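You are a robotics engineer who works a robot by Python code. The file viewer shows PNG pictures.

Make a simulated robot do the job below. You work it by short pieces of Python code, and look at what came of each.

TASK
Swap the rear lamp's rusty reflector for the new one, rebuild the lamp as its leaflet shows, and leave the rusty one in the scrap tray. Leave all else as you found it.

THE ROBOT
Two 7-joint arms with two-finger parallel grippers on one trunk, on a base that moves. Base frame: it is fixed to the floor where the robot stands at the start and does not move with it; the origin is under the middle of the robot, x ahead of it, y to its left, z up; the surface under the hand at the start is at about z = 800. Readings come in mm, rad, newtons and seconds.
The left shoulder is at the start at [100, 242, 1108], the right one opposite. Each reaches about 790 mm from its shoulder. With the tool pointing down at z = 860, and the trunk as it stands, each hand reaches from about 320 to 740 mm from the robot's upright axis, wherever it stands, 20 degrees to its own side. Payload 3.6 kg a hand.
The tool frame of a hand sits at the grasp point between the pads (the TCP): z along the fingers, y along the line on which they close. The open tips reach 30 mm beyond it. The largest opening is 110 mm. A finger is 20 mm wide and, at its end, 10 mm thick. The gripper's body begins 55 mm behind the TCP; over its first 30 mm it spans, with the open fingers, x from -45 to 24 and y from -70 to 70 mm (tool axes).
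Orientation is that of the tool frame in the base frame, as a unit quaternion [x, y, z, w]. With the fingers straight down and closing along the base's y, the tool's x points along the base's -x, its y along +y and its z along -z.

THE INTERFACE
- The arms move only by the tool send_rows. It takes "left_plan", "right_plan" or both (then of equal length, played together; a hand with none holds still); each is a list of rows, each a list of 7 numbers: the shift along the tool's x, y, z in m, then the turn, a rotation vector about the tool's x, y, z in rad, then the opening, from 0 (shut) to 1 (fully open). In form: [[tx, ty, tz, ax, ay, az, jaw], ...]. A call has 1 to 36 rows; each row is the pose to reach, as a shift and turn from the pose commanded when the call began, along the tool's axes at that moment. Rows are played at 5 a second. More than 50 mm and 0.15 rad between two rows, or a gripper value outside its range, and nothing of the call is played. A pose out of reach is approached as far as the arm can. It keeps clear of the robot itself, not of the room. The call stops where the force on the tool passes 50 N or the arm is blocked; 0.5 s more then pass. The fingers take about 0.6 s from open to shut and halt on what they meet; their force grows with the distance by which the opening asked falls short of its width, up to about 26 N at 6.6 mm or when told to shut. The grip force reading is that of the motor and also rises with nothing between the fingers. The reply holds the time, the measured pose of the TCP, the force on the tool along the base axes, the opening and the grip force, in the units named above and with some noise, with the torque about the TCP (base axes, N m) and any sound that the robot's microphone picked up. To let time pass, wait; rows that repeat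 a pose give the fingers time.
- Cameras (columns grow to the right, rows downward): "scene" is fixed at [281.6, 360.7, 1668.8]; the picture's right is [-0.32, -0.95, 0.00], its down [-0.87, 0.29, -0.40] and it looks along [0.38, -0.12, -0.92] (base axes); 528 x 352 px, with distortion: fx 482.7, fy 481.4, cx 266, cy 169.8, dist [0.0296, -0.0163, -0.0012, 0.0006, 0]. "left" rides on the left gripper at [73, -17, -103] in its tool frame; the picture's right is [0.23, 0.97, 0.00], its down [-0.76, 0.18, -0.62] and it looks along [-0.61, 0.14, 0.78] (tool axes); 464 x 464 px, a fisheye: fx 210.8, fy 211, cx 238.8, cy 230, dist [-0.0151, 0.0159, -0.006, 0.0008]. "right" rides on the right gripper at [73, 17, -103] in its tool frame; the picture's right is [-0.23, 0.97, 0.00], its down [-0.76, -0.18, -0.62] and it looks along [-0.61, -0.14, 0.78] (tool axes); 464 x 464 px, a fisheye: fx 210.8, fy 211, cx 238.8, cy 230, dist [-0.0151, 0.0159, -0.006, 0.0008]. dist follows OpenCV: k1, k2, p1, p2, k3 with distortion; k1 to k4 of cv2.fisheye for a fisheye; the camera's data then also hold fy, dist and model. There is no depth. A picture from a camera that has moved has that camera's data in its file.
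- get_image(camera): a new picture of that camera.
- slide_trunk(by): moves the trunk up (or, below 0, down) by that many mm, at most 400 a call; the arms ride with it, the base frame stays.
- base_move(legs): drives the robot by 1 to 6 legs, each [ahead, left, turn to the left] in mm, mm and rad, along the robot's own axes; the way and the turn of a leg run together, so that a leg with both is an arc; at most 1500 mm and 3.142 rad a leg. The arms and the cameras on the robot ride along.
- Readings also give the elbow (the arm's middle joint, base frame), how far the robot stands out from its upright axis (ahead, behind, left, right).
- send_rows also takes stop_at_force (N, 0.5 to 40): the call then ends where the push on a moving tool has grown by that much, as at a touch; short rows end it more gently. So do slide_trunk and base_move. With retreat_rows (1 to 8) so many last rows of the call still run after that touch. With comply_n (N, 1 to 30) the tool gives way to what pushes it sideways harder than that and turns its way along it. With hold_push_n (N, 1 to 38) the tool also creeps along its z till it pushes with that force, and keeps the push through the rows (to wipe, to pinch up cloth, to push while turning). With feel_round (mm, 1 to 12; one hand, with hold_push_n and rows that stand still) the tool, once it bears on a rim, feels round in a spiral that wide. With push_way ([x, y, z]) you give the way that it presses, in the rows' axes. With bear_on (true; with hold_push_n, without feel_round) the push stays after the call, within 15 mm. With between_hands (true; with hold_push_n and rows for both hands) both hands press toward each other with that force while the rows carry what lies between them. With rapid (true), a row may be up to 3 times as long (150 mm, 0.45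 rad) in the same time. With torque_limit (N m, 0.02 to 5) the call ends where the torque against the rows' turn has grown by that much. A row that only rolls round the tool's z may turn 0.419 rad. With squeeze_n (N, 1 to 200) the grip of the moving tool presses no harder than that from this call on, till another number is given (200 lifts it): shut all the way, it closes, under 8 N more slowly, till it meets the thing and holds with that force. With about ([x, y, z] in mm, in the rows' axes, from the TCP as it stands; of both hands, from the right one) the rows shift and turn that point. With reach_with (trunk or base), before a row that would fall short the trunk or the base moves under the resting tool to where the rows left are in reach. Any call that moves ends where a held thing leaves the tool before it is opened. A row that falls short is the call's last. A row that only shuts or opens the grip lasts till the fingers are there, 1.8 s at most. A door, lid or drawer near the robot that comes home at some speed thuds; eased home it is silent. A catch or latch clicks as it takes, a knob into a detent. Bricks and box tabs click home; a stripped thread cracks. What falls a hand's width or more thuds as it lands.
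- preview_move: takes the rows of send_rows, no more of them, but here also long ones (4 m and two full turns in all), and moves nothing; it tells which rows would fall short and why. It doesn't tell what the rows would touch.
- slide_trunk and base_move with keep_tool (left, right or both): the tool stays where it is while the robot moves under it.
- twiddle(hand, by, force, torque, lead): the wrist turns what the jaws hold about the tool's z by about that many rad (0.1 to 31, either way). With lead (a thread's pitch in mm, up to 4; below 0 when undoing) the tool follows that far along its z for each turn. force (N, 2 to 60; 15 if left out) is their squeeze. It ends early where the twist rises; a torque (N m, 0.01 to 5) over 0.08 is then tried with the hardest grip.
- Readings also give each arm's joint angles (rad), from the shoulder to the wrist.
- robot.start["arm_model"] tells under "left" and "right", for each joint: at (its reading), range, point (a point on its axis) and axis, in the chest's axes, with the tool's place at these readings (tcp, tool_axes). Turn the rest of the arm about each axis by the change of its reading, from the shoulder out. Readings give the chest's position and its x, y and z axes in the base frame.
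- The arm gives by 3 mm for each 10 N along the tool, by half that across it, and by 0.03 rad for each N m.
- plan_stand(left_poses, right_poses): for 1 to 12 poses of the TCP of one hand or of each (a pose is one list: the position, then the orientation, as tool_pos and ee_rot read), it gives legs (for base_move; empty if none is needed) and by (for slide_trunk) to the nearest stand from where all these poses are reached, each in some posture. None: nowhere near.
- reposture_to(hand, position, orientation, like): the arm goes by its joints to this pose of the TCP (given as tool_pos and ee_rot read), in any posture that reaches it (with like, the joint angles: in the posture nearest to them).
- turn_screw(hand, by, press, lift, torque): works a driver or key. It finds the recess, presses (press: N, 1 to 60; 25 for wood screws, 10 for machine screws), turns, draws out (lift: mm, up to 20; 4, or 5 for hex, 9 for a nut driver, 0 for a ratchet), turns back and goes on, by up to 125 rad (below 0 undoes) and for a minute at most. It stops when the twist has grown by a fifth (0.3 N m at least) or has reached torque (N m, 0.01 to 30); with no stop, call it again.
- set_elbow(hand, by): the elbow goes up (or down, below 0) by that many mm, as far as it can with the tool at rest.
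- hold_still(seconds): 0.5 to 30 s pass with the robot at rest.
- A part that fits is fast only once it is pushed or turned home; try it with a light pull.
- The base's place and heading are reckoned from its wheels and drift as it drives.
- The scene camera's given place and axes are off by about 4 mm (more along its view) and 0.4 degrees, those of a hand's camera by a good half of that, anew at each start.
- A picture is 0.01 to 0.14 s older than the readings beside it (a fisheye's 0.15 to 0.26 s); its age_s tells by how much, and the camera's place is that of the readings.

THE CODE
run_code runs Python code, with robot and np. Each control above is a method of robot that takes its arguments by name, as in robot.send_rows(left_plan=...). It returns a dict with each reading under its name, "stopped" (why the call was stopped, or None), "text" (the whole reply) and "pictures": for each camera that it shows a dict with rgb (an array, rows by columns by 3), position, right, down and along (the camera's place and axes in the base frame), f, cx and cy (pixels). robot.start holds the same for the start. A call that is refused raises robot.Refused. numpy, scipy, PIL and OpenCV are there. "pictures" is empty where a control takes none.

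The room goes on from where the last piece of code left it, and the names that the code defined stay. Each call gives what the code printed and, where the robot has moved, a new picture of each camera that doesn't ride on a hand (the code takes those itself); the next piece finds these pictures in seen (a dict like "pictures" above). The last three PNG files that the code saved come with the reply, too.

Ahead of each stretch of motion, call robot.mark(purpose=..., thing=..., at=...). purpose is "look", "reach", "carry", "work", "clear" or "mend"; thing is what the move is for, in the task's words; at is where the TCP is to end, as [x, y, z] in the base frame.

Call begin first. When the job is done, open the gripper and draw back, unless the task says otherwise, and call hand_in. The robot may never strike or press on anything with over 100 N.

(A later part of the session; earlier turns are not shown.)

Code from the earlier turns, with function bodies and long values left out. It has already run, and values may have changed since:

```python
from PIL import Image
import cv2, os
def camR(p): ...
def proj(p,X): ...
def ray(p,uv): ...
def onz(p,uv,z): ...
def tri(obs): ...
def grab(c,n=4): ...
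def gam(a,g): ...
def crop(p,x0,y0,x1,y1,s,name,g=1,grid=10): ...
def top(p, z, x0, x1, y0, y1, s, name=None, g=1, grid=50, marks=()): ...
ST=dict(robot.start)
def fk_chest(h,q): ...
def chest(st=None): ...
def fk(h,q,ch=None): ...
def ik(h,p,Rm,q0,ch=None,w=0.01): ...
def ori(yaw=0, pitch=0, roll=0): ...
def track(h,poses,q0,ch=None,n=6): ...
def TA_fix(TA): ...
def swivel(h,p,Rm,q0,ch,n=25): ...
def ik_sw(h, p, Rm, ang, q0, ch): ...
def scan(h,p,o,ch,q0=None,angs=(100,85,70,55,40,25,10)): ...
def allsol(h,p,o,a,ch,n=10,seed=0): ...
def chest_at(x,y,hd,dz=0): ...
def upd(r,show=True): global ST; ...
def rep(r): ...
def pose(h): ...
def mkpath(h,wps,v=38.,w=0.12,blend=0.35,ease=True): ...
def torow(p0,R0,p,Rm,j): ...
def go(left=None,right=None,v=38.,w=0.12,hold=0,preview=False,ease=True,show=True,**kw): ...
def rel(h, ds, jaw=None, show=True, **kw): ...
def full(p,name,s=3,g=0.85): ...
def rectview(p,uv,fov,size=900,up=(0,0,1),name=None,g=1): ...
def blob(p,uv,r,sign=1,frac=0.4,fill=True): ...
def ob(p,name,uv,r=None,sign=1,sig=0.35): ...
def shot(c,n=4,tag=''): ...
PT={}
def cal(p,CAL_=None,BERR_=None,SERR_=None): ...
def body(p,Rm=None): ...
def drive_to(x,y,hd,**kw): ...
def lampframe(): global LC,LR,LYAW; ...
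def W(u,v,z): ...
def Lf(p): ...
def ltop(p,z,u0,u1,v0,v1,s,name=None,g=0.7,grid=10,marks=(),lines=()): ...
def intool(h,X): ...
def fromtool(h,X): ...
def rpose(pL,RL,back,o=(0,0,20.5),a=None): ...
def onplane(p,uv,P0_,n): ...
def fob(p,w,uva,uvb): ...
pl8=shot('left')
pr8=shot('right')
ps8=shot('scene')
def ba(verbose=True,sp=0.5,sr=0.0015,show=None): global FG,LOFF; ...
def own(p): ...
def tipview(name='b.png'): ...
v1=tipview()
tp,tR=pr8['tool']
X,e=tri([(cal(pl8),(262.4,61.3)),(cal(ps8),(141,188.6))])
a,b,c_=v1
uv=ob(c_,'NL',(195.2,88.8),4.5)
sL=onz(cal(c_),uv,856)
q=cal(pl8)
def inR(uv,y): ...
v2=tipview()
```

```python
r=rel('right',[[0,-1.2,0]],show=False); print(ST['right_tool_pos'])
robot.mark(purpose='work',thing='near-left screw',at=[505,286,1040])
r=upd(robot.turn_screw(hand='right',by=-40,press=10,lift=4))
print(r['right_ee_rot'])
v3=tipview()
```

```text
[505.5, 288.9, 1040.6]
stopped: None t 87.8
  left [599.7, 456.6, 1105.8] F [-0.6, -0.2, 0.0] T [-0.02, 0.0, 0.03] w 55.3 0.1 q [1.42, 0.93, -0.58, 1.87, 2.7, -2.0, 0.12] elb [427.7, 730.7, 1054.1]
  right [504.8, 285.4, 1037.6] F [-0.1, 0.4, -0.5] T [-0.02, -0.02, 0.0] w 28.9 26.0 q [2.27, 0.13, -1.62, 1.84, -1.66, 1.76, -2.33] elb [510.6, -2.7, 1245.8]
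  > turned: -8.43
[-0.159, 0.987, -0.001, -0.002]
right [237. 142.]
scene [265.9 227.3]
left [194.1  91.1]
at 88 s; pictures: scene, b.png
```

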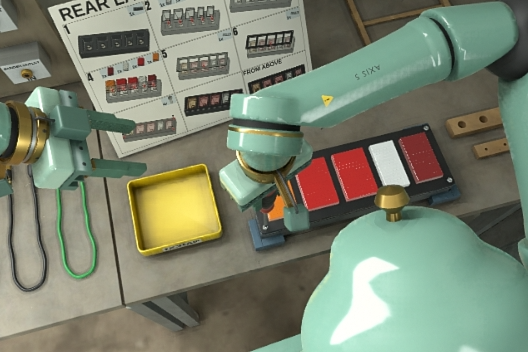

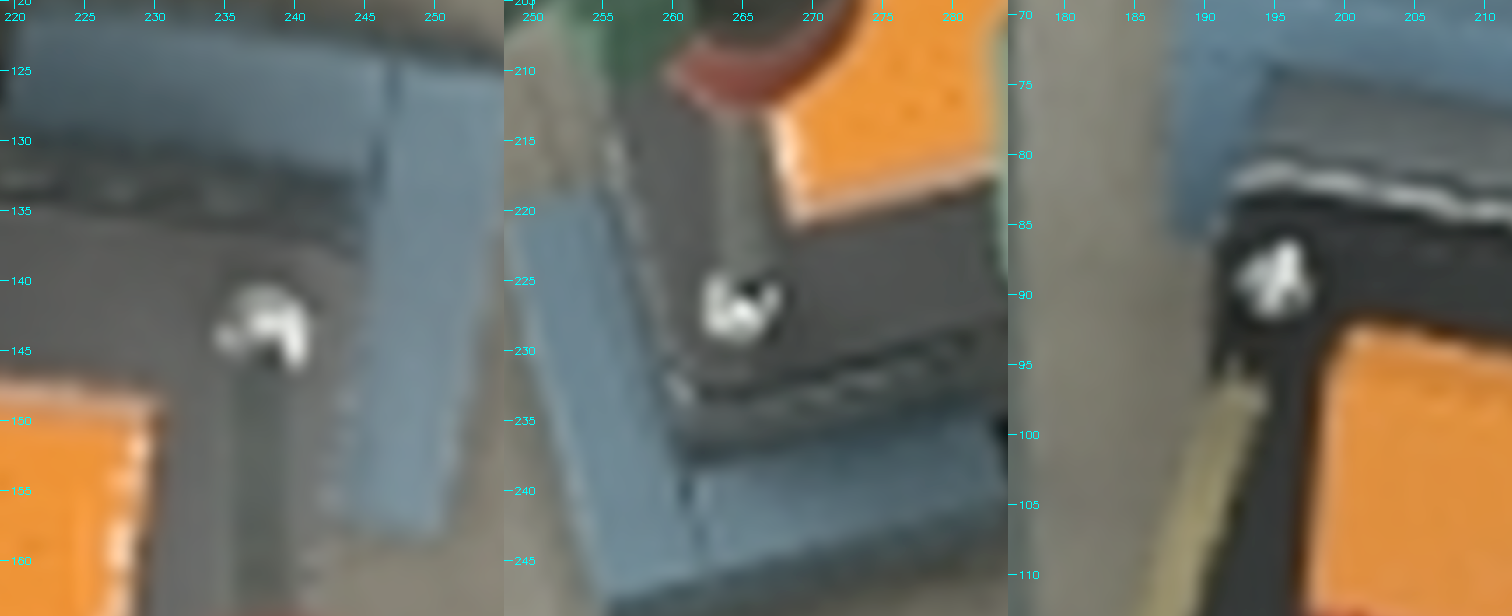

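```python
print(r['text'])
pp,Rr=pose('right'); print(Rr.round(3), fromtool('right',[-2,1.4,179]))
```

```text
time_s: 87.8
left_tool_pos: [599.7, 456.6, 1105.8]
left_ee_rot: [0.652, 0.654, -0.27, 0.272]
left_contact_force: [-0.6, -0.2, 0.0]
left_ft_torque: [-0.02, 0.0, 0.03]
left_gripper_width: 55.3
left_gripper_force: 0.1
left_joint angles: [1.419, 0.927, -0.585, 1.873, 2.7, -2.005, 0.119]
left_elbow: [427.7, 730.7, 1054.1]
right_tool_pos: [504.8, 285.4, 1037.6]
right_ee_rot: [-0.159, 0.987, -0.001, -0.002]
right_contact_force: [-0.1, 0.4, -0.5]
right_ft_torque: [-0.02, -0.02, 0.0]
right_gripper_width: 28.9
right_gripper_force: 26.0
right_joint angles: [2.269, 0.127, -1.621, 1.845, -1.656, 1.765, -2.327]
right_elbow: [510.6, -2.7, 1245.8]
trunk travel left (down, up): [-224.0, 539.0]
robot x, y, heading: [127.5, 248.9, 0.0]
stands out: [524.0, 295.0, 560.0, 311.0]
chest position: [211.0, 250.7, 1110.9]
chest axes: [[0.9743, -0.0021, -0.2251], [0.0021, 1.0, -0.0001], [0.2251, -0.0004, 0.9743]]
turned: -8.43
[[-0.949 -0.314 -0.004]
 [-0.314  0.949 -0.003]
 [ 0.004 -0.001 -1.   ]] [505.60902292 286.88979334 858.5913801 ]
at 88 s; pictures: none, as the robot has not moved
```

```python
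ECC=np.array([-2.,1.4,179.])
def roll(ang,dz0=0,pre=0,post=0,step=0.40,show=False,**kw):
    n=int(np.ceil(abs(ang)/step)); rows=[[0,0,dz0/1000,0,0,0,0.]]*pre+[[0,0,dz0/1000,0,0,ang*(i+1)/n,0.] for i in range(n)]
    rows+=[rows[-1]]*post
    return upd(robot.send_rows(right_plan=rows,about=ECC.tolist(),**kw),show)
def tipnow(): return fromtool('right',ECC)
def brief(r,s=''): print(s,r['stopped'],'t',r['time_s'],'tip',tipnow().round(1),'F',r['right_contact_force'],'T',r['right_ft_torque'],'q7',r['right_joint angles'][6],'w',r['right_gripper_width'],[l for l in r['text'].split('\n') if not l.startswith(('time_s','left','right_','right joints','trunk travel','robot x','stands out','chest'))])
print(robot.preview_move(right_plan=[[0,0,0,0,0,4.71*(i+1)/12,0] for i in range(12)])['text'])
r=roll(3*np.pi/2,dz0=-1.5,pre=1); brief(r)
v4=tipview()
```

```text
every row is in reach
 None t 90.8 tip [506.9 286.7 861. ] F [0.0, -1.2, -0.9] T [0.03, 0.0, -0.01] q7 2.358 w 29.0 []
right [237.1 141.6]
scene [264.9 224.5]
left [196.1  92.4]
at 91 s; pictures: scene, b.png
```

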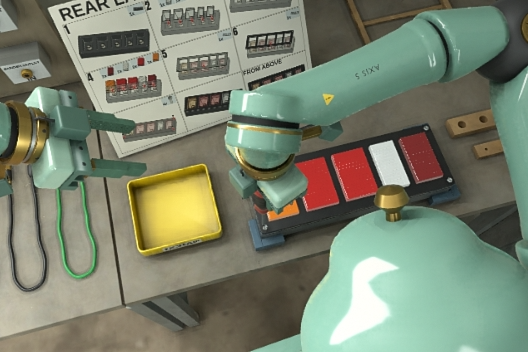

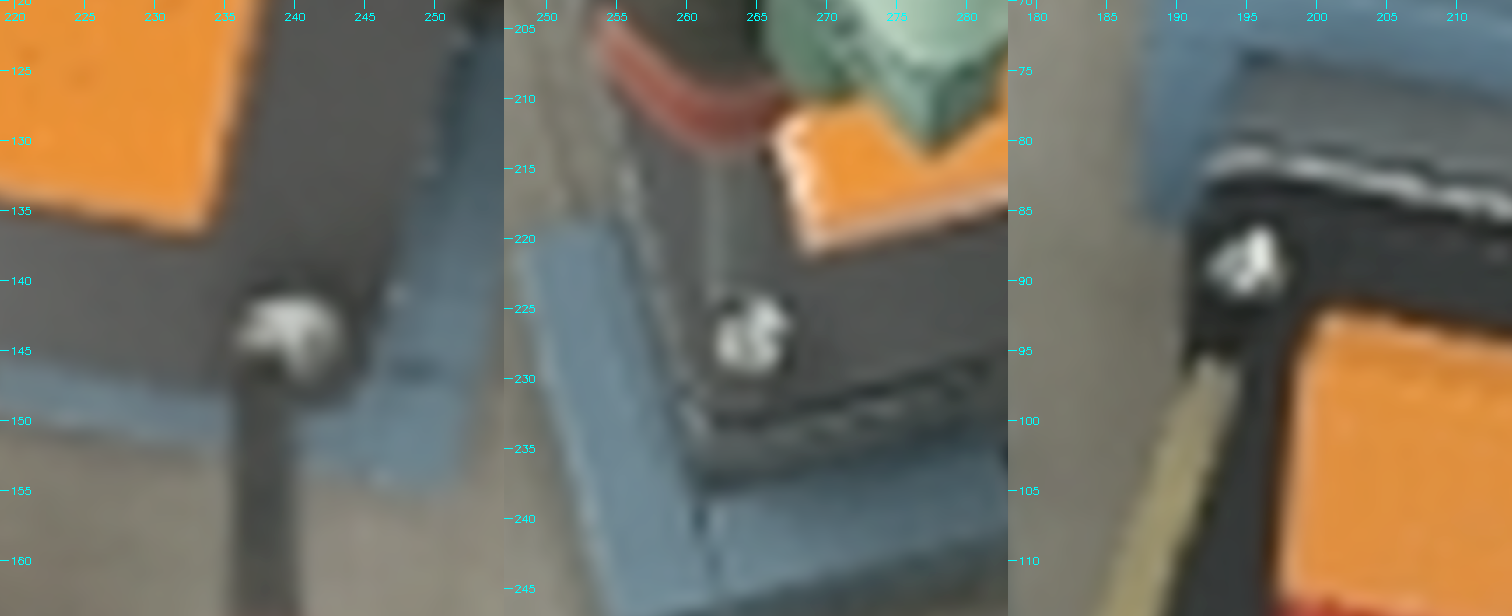

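```python
def seat(d,n=4,push=8,**kw):
    p0,R0=pose('right'); v=R0.T@np.array([d[0],d[1],0.])/1000
    rows=[[v[0],v[1],0.001,0,0,0,0.]]+[[v[0],v[1],0.002,0,0,0,0.]]*(n-1)
    return upd(robot.send_rows(right_plan=rows,hold_push_n=push,**kw),False)
r=seat([-2.2,0.2],5); brief(r)
v5=tipview()
```

```text
None t 91.9 tip [505.4 287.  858.1] F [0.2, 0.1, 6.5] T [0.0, -0.15, 0.02] q7 2.372 w 29.0 []
right [237.8 142.1]
scene [265.  225.8]
left [196.   91.1]
at 92 s; pictures: scene, b.png
```

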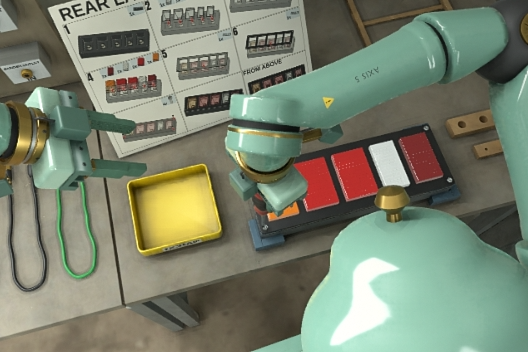

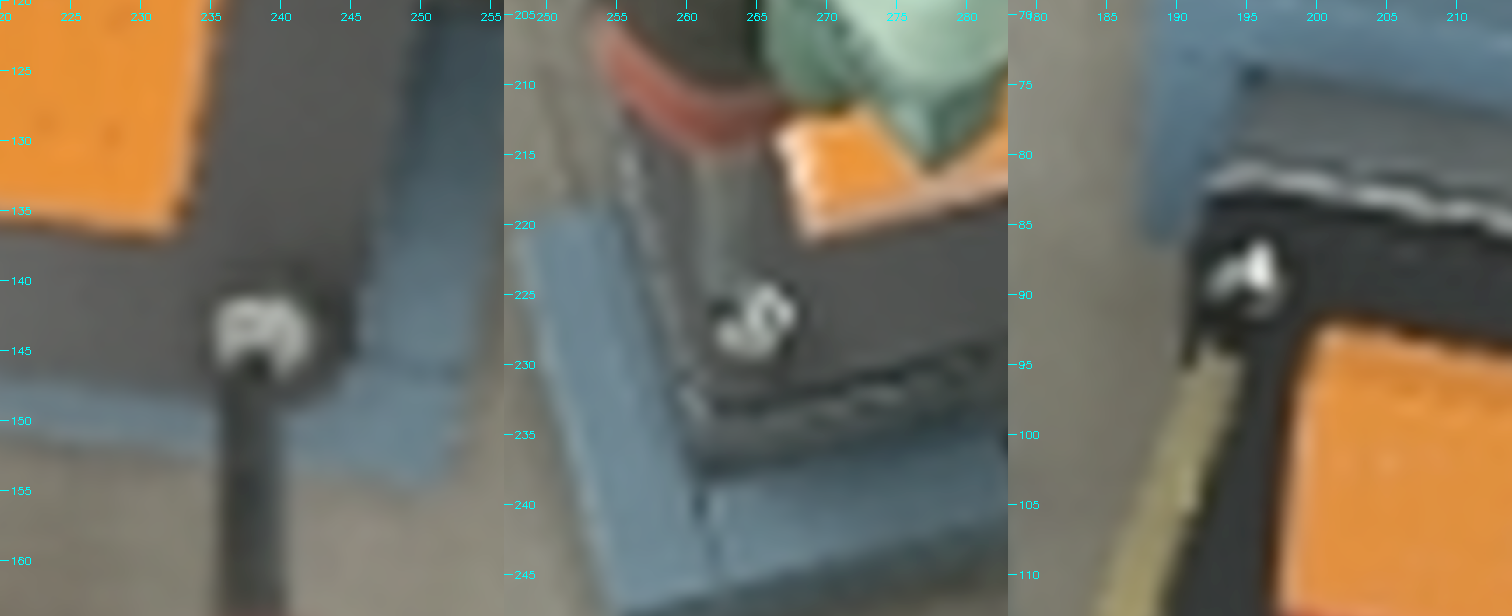

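```python
def sr(c,box,n=16,s=16,g=0.7,grid=5):
    ps_=[robot.get_image(camera=c)['pictures'][c] for i in range(n)]
    ims=[crop(p,*box,s,None,g=1,grid=0).astype(np.float32) for p in ps_]
    return ims
out=[]
for c_,box in [('right',(224,130,254,165)),('scene',(250,205,280,240)),('left',(180,78,210,113))]:
    ims=sr(c_,box); out.append(gam(np.mean(ims,0).astype(np.uint8),0.6)); print(np.std(ims,0).mean())
old=[crop(v,*box,16,None,g=.6,grid=5) for v,box in zip(v3,[(224,130,254,165),(250,205,280,240),(180,78,210,113)])]
Image.fromarray(np.vstack([np.hstack(out),np.hstack(old)])).save('a.png')
Image.fromarray(np.hstack([crop(v,205,135,270,235,7,None,g=.7) for v in (v2[0],v3[0],v5[0])])).save('b.png')
```

```text
3.4415116
0.7290723
5.1797853
at 92 s; pictures: a.png, b.png
```

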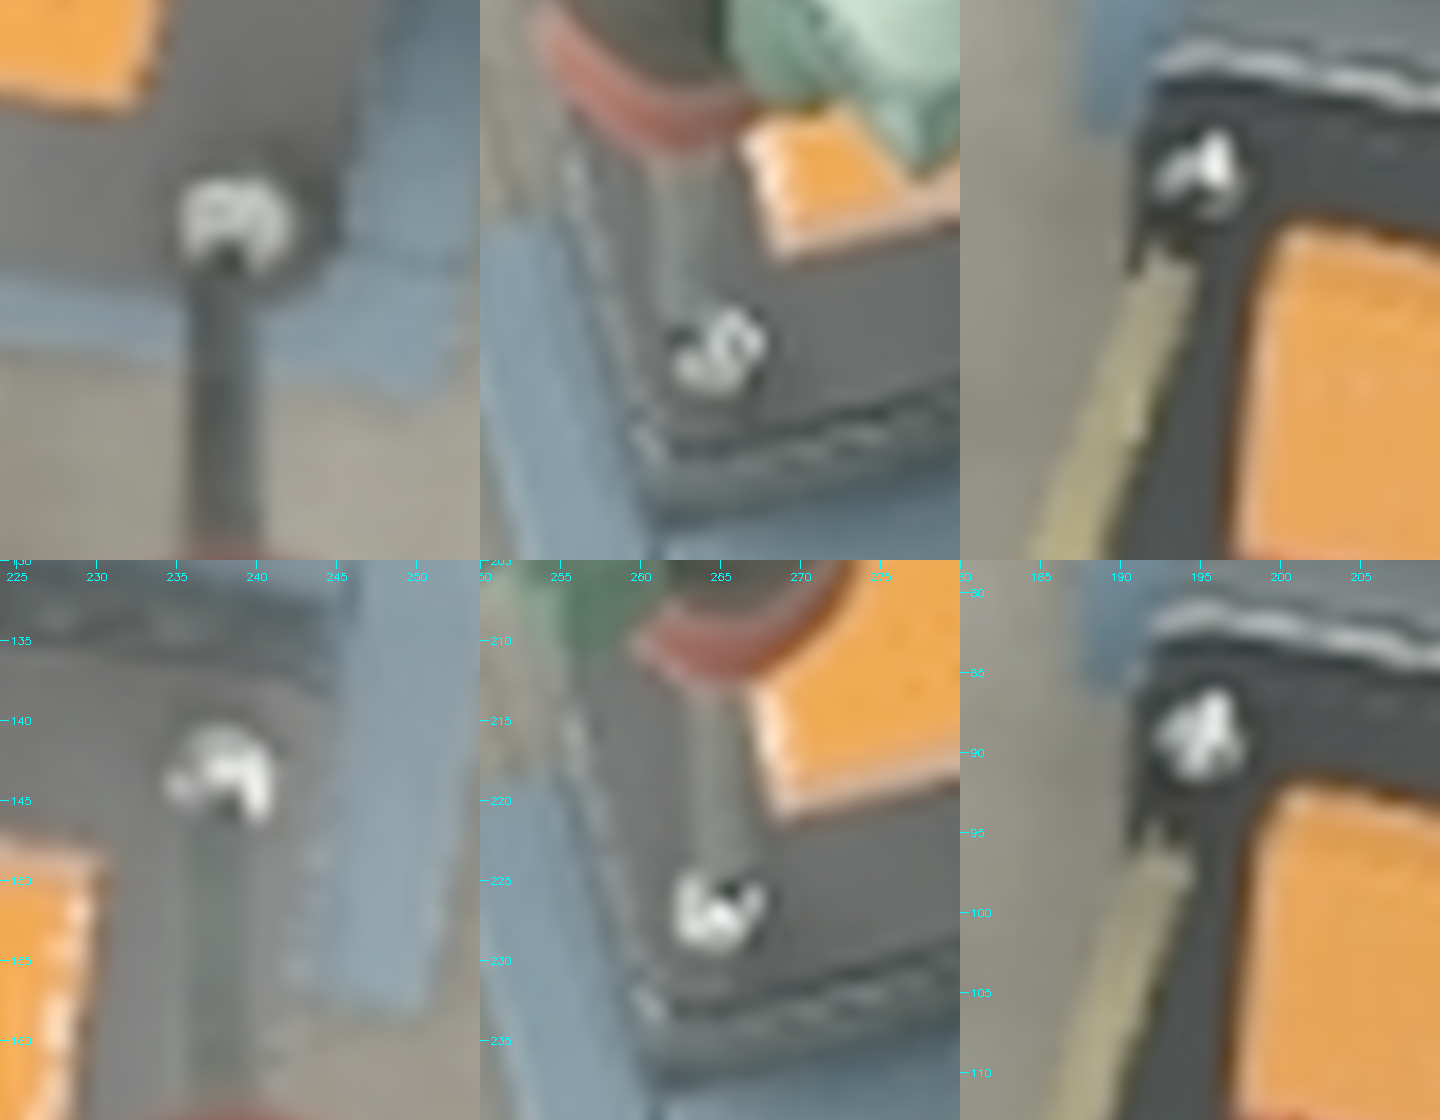

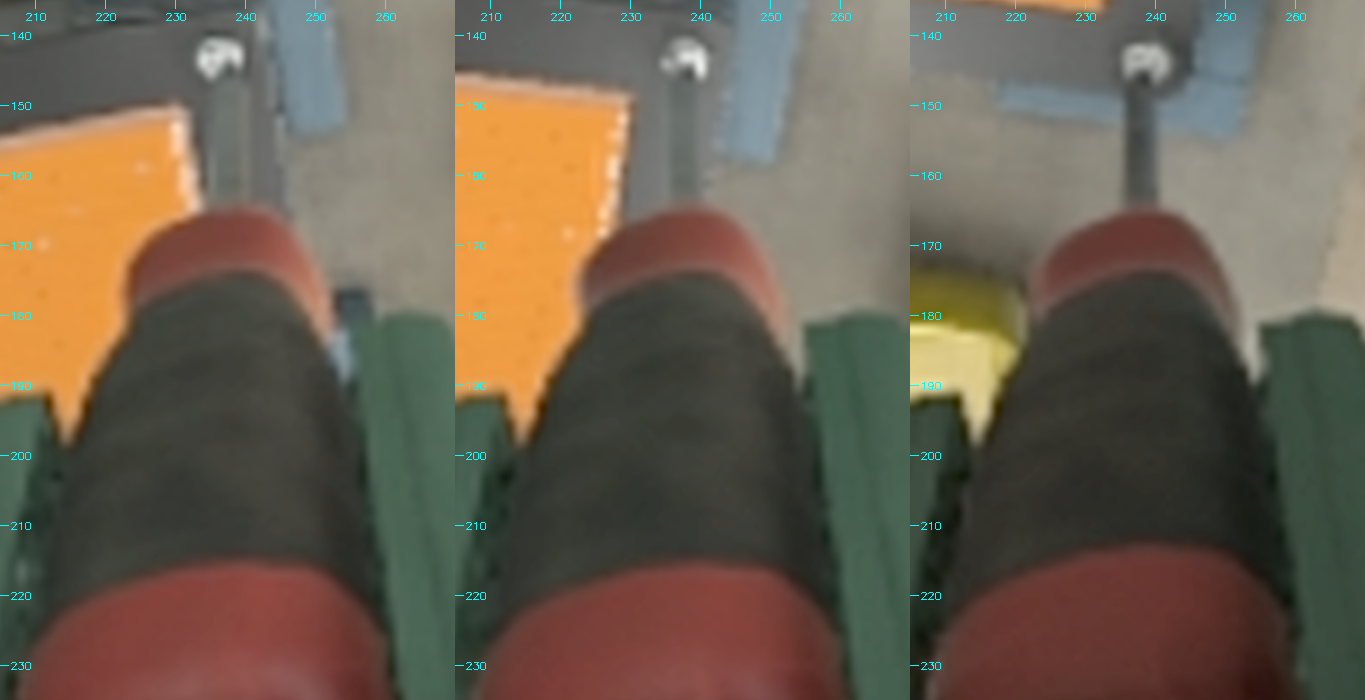

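```python
ECC=np.array([-3.8,1.4,179.])
p0,R0=pose('right'); v=R0.T@np.array([0.6,-2.6,0.])/1000
rows=[[0,0,-0.001,0,0,0,0.]]+[[v[0]*s,v[1]*s,-0.001,0,0,0,0.] for s in (0.5,1,1,1,1)]
r=upd(robot.send_rows(right_plan=rows,hold_push_n=5),False); brief(r)
v6=tipview()
```

```text
None t 93.3 tip [505.2 288.3 858. ] F [0.6, 0.4, 3.0] T [0.23, -0.07, 0.0] q7 2.37 w 29.0 []
right [236.9 141.8]
scene [265.2 225.6]
left [196.   91.3]
at 93 s; pictures: scene, b.png
```

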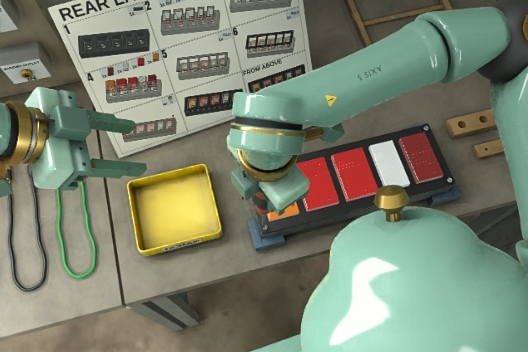

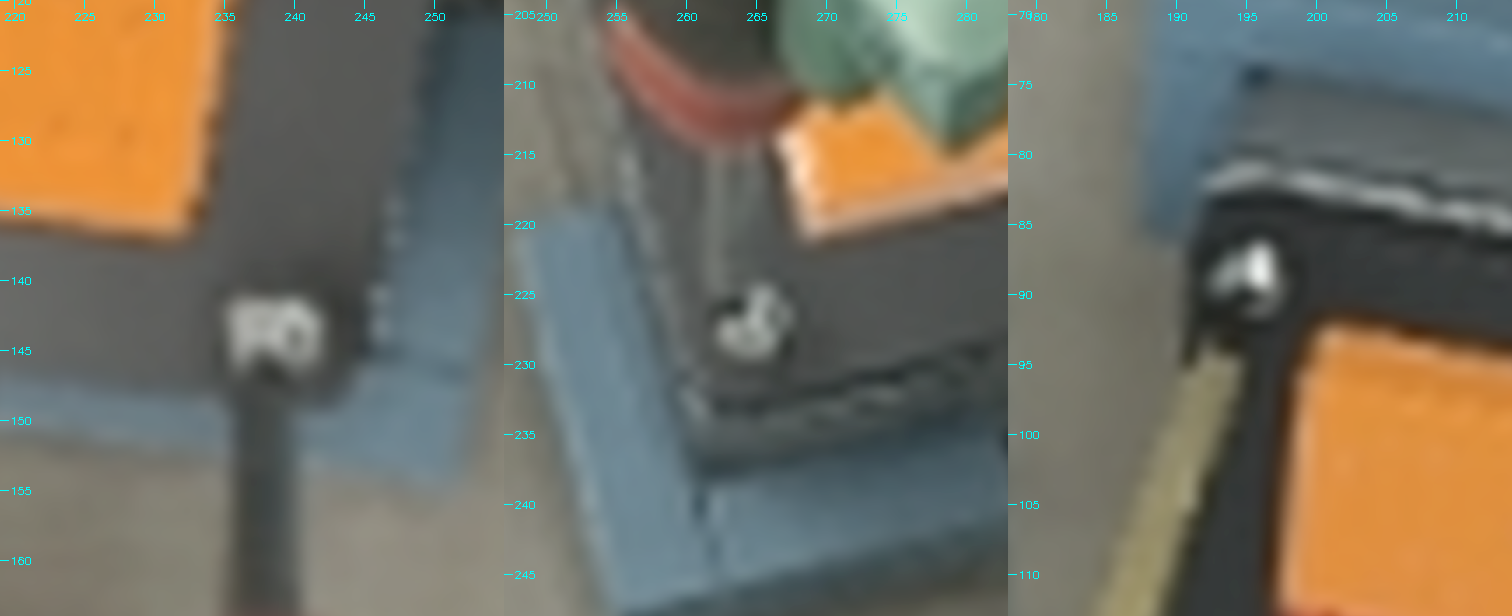

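```python
robot.mark(purpose='mend',thing='near-left screw',at=[505,285,1040])
r=rel('right',[[0,0,3.5],[0,0,3.5]],show=False); brief(r)
v7=tipview()
```

```text
None t 93.8 tip [505.7 286.6 859.2] F [-0.5, -0.2, -0.3] T [0.01, 0.01, 0.02] q7 2.361 w 29.0 []
right [236.9 142.9]
scene [266.  224.9]
left [196.   92.2]
at 94 s; pictures: scene, b.png
```

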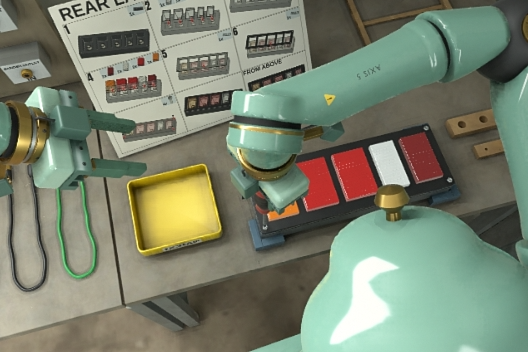

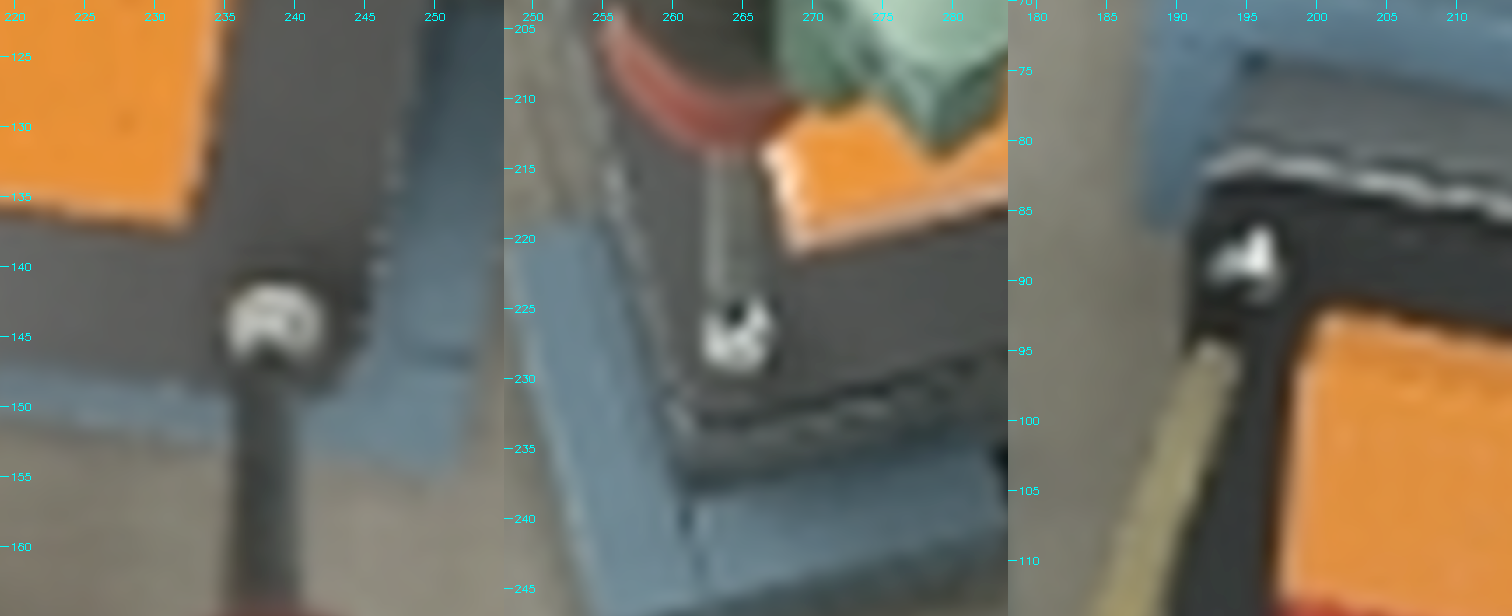

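```python
robot.mark(purpose='work',thing='near-left screw',at=[505,284,1034])
ECC=np.array([-4.8,1.4,179.])
p0,R0=pose('right'); v=R0.T@np.array([0.,-1.2,0.])/1000
r=rel('right',[[0,-1.2,0.5]],show=False); brief(r)
r=seat([0,0],4,push=7); brief(r)
r=roll(-1.6,step=0.25,post=1,hold_push_n=7); brief(r)
v8=tipview()
```

```text
None t 94.3 tip [503.2 286.9 859.4] F [-0.3, -0.1, -1.5] T [0.04, -0.02, -0.02] q7 2.365 w 29.0 []
 None t 95.3 tip [503.4 286.6 855.9] F [-0.8, 0.7, 6.8] T [0.03, 0.05, 0.02] q7 2.37 w 29.0 []
 None t 97.2 tip [505.1 284.4 855.7] F [1.0, -2.4, 7.2] T [-0.36, -0.17, 0.02] q7 0.771 w 29.0 []
right [238.2 142.7]
scene [263.7 225.6]
left [197.2  89.6]
at 97 s; pictures: scene, b.png
```

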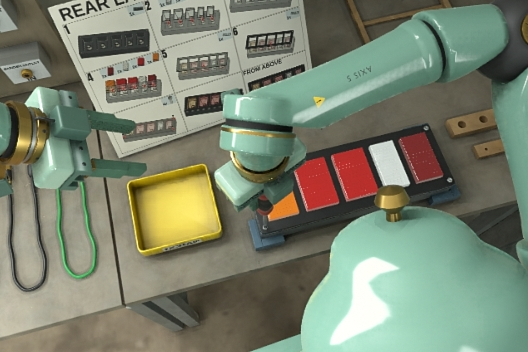

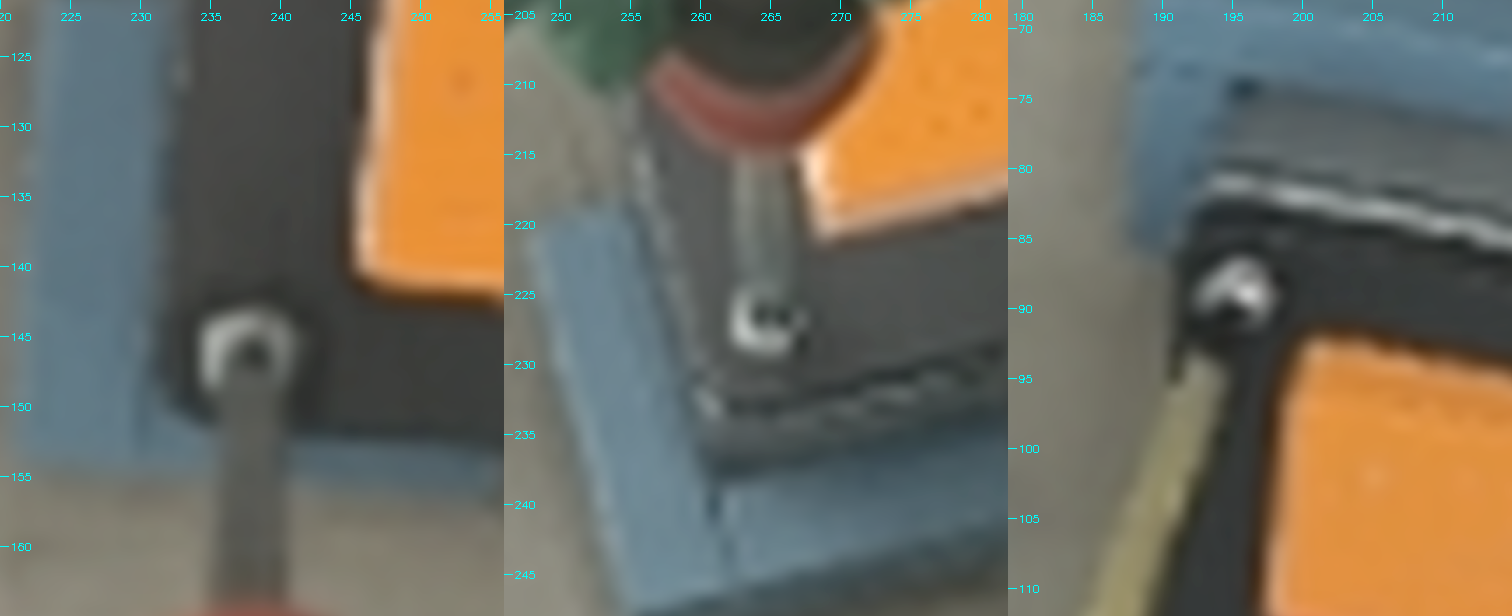

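```python
ECC=np.array([-3.9,-0.2,179.])
def latF(r):
    T=np.array(r['right_ft_torque']); Fz=r['right_contact_force'][2]; e=pose('right')[1]@ECC
    # torque = e x F  -> side force at the tip
    return np.array([-(T[1]*1000+e[0]*Fz)/179,(T[0]*1000-e[1]*Fz)/179])
f=latF(r); print(f, tipnow())
def roll2(ang,d=(0,0),step=0.38,post=1,**kw):
    p0,R0=pose('right'); v=R0.T@np.array([d[0],d[1],0.])/1000; n=int(np.ceil(abs(ang)/step))
    rows=[[v[0],v[1],0,0,0,0,0.]] if np.any(d) else []
    rows+=[[0,0,0,0,0,0,0.]]*0
    rows+=[[v[0],v[1],0,0,0,ang*(i+1)/n,0.] for i in range(n)]; rows+=[rows[-1]]*post
    return rows
rows=roll2(-3.1,d=(0,0))
r=rel('right',[[f[0]*1.1,f[1]*1.1,0]],show=False,hold_push_n=7); brief(r); print(latF(r))
r=roll(-3.1,step=0.35,post=1,hold_push_n=7); brief(r); print(latF(r))
v9=tipview()
```

```text
[ 1.12505108 -1.85855122] [505.44109129 286.2056484  855.65069765]
 None t 97.8 tip [505.1 285.9 854.9] F [-0.4, -1.1, 6.8] T [-0.09, 0.06, 0.02] q7 0.775 w 29.0 []
[-0.17111541 -0.42825589]
 None t 100.2 tip [506.2 286.8 855.5] F [0.1, -0.4, 6.8] T [0.0, 0.01, 0.01] q7 -2.299 w 29.0 []
[-0.1569685  -0.04476797]
right [237.2 142.8]
scene [265.8 228.9]
left [193.6  89.5]
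at 100 s; pictures: scene, b.png
```

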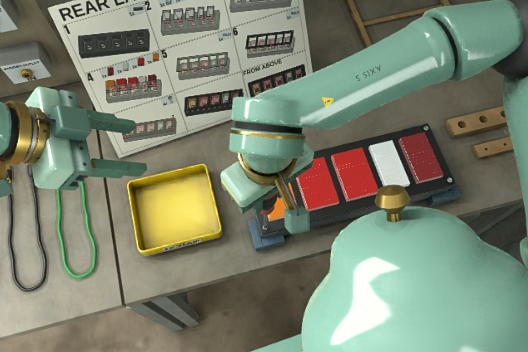

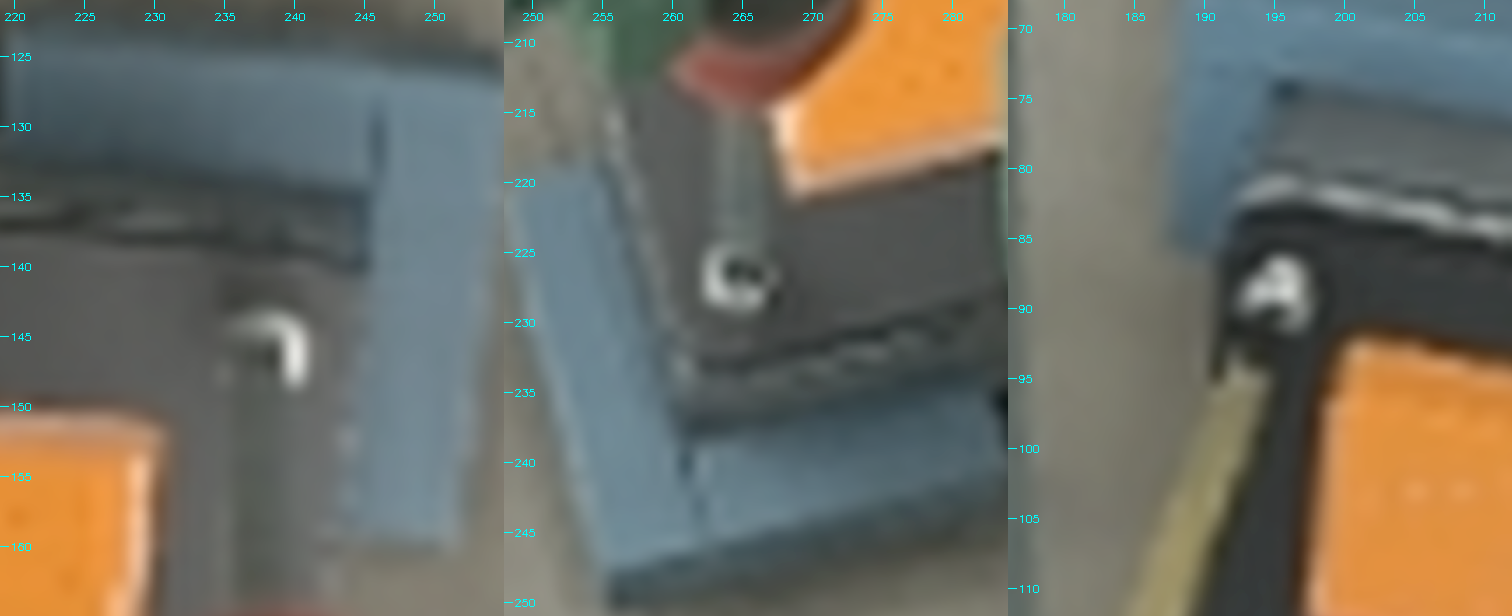

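```python
SC={'c':np.array([505.7,286.4]),'z':855.5,'bias':np.zeros(2),'turned':13.1}
def stroke(sign=-1,ang=3*np.pi/2,push=7,log=True,**kw):
    # wind back
    r=roll(-sign*ang,dz0=-7.0,pre=1,post=0); a=tipnow()
    if r['stopped']: brief(r,'back'); return False
    for k in range(3):
        d=SC['c']-tipnow()[:2]-SC['bias']
        r=seat(d,4,push=push); b=tipnow(); f=latF(r)
        if log: print(' hang',a.round(1),'d',d.round(1),'-> seat',b.round(1),'Fz',r['right_contact_force'][2],'lat',f.round(1))
        if b[2]<SC['z']+1.3: break
        return False
    r=roll(sign*ang,step=0.37,post=1,hold_push_n=push,**kw); e=tipnow(); f2=latF(r)
    SC['turned']+=ang; SC['z']=e[2]
    if log: print('   end',e.round(1),'Fz',r['right_contact_force'][2],'Tz',r['right_ft_torque'][2],'lat',f2.round(1),'q7',r['right_joint angles'][6],'turned',round(SC['turned'],1),'t',r['time_s'],r['stopped'])
    return not r['stopped']
for i in range(3):
    if not stroke(): break
v9=tipview()
```

```text
hang [506.5 284.8 859.2] d [-0.8  1.6] -> seat [506.2 286.8 856.1] Fz 9.0 lat [ 0.5 -1. ]
   end [506.9 286.6 855.9] Fz 6.5 Tz -0.01 lat [ 0.8 -1.2] q7 -2.285 turned 17.8 t 108.1 None
 hang [504.4 287.1 861.2] d [ 1.3 -0.7] -> seat [505.6 286.7 856.2] Fz 7.6 lat [-0.4 -0.2]
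   end [506.4 285.8 857.1] Fz 6.8 Tz 0.01 lat [-0.2 -0.1] q7 -2.307 turned 22.5 t 115.5 None
 hang [507.  286.4 861.4] d [-1.3 -0. ] -> seat [506.8 286.4 855.5] Fz 5.6 lat [ 0.3 -0.1]
   end [505.8 287.5 855.8] Fz 5.4 Tz -0.02 lat [ 0.6 -0.5] q7 -2.292 turned 27.2 t 122.9 None
right [237.6 142.8]
scene [265.4 229.2]
left [193.4  89.4]
at 123 s; pictures: scene, b.png
```

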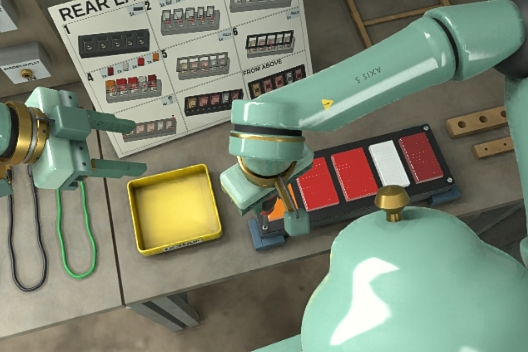

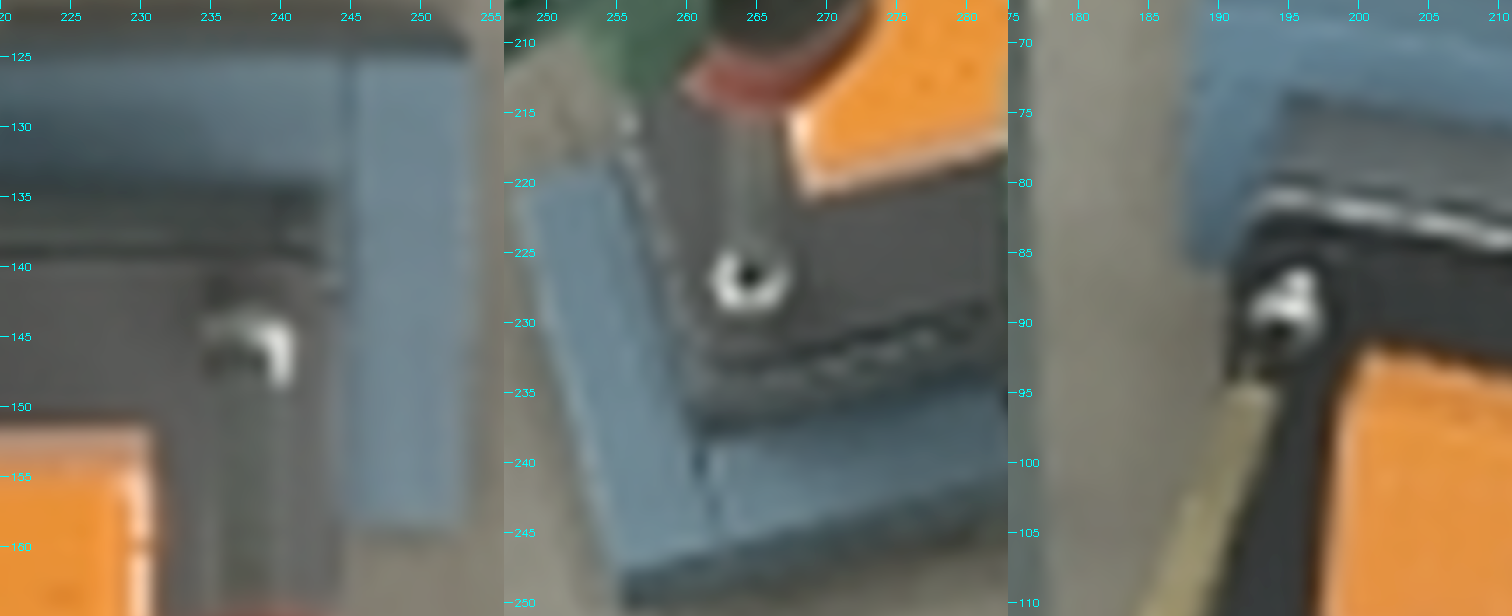

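```python
now=shot('left',16)
def sideview(p,center,halfw,z0,z1,s,n=(0,1,0),g=0.6):
    # picture on the vertical plane through center with normal n
    n=np.array(n,float); e=np.cross([0,0,1],n); e/=np.linalg.norm(e)
    A,Z=np.meshgrid(np.arange(-halfw*s,halfw*s)/s,z1-np.arange((z1-z0)*s)/s)
    X=np.array([center[0],center[1],0])+A[...,None]*e+Z[...,None]*np.array([0,0,1.])
    m=proj(cal(p),X).astype(np.float32); o=gam(cv2.remap(p['rgb'],m[...,0],m[...,1],cv2.INTER_LANCZOS4),g).copy()
    for z in range(int(-(-z0//5)*5),int(z1),5):
        y=int((z1-z)*s); cv2.line(o,(0,y),(10,y),(0,255,255),1); cv2.putText(o,str(z),(12,y+4),0,0.4,(0,255,255),1)
    cv2.line(o,(int(halfw*s),0),(int(halfw*s),10),(0,255,255),1)
    return o
Image.fromarray(np.hstack([sideview(p,[505.7,287.5],14,825,880,13) for p in (v1[2],v4[2],v8[2],now)])).save('a.png')
```

```text
at 123 s; pictures: a.png
```

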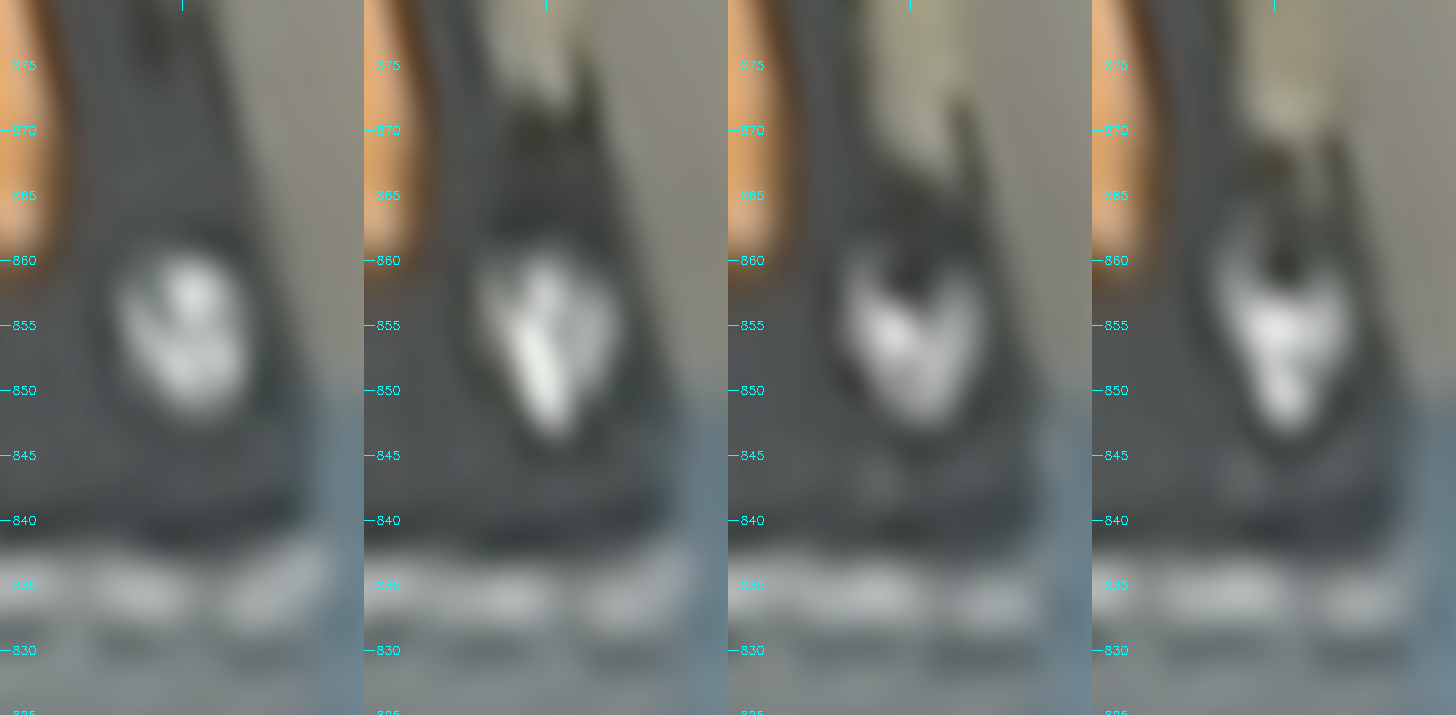

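```python
SC['z']=857
seq=[now]
for i in range(4):
    ok=stroke(); seq.append(shot('left',8))
    if not ok: break
Image.fromarray(np.hstack([sideview(p,[505.7,287.5],12,830,885,12) for p in seq])).save('a.png')
```

```text
hang [504.9 286.4 861. ] d [ 0.8 -0. ] -> seat [505.8 286.3 856.6] Fz 9.5 lat [-0.1 -0.4]
   end [507.8 286.9 857.1] Fz 5.7 Tz -0.01 lat [-0.3 -0.4] q7 -2.306 turned 31.9 t 130.1 None
 hang [506.3 285.3 861.7] d [-0.6  1.1] -> seat [506.5 287.2 857.2] Fz 5.7 lat [-0.  -0.6]
   end [507.4 287.8 857.5] Fz 5.8 Tz -0.02 lat [ 0.3 -0.7] q7 -2.286 turned 36.7 t 137.3 None
 hang [507.5 288.5 861.8] d [-1.8 -2.1] -> seat [505.5 286.7 856.5] Fz 5.6 lat [0.8 0.2]
   end [505.9 286.3 856.8] Fz 5.9 Tz 0.0 lat [0.7 0.1] q7 -2.285 turned 41.4 t 144.3 None
 hang [504.4 284.6 860.8] d [1.3 1.8] -> seat [504.9 286.1 861. ] Fz 6.6 lat [-0.9 -1.9]
at 148 s; pictures: scene, a.png
```

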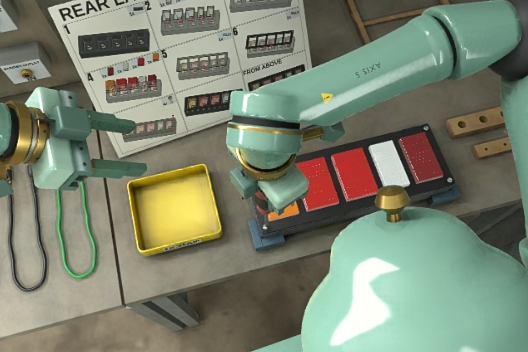

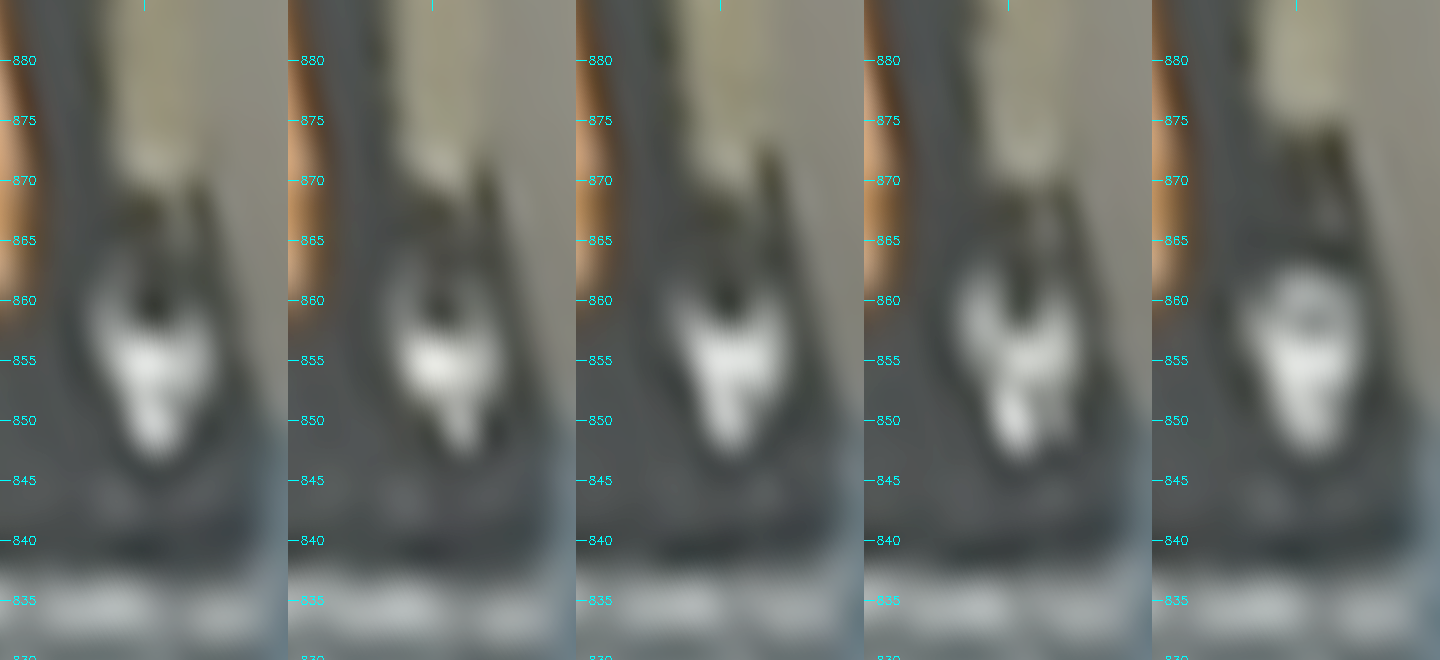

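```python
def yaw_of(h):
    Rm=pose(h)[1]; return np.degrees(np.arctan2(-Rm[1,0],-Rm[0,0]))
def tip_to(wps,yaw=None,**kw):
    Rm=ori(yaw_of('right') if yaw is None else yaw)
    return go(right=[(np.array(w,float)-Rm@ECC,Rm) for w in wps],show=False,**kw)
REFUV=np.array([237.6,146.3])
def screw_xy(name,ztop=857.,img='a.png'):
    p=shot('right',6); q=own(p); uv0=proj(q,PT[name]); uv=blob(p,uv0,6.); uv=blob(p,uv,5.5)
    X=onz(q,uv,ztop-1.2)
    # where the seated reference pixel lies in tool axes, against ECC
    tp,tR=p['tool']; e=(onplane(q,REFUV,tp+176.7*tR[:,2],tR[:,2])-tp)@tR
    c_=X-tR@np.array([e[0]-ECC[0],e[1]-ECC[1],0])
    o=crop(p,218,122,258,162,16,None,g=.7,grid=5); cv2.circle(o,(int((uv[0]-218)*16),int((uv[1]-122)*16)),52,(255,0,255),1); Image.fromarray(o).save(img)
    print(name,'uv',uv.round(1),'seen at',X.round(1),'ref e',e.round(1),'aim',c_[:2].round(1),'tip',tipnow().round(1))
    return c_[:2]
T=tipnow()
robot.mark(purpose='reach',thing='far-left screw',at=[616,279,1050])
r=tip_to([T+[0,0,18],PT['FL']+[-0.6,0.3,19],PT['FL']+[-0.6,0.3,15]],yaw=105); brief(r)
cFL=screw_xy('FL')
```

```text
None t 149.9 tip [616.7 279.8 869.8] F [0.7, 0.0, 0.0] T [-0.02, -0.01, 0.0] q7 2.035 w 29.0 []
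FL uv [235.4 142.4] seen at [621.3 280.7 855.8] ref e [ -5.5  -2.  176.7] aim [620.  278.6] tip [616.7 279.8 869.8]
at 150 s; pictures: scene, a.png
```

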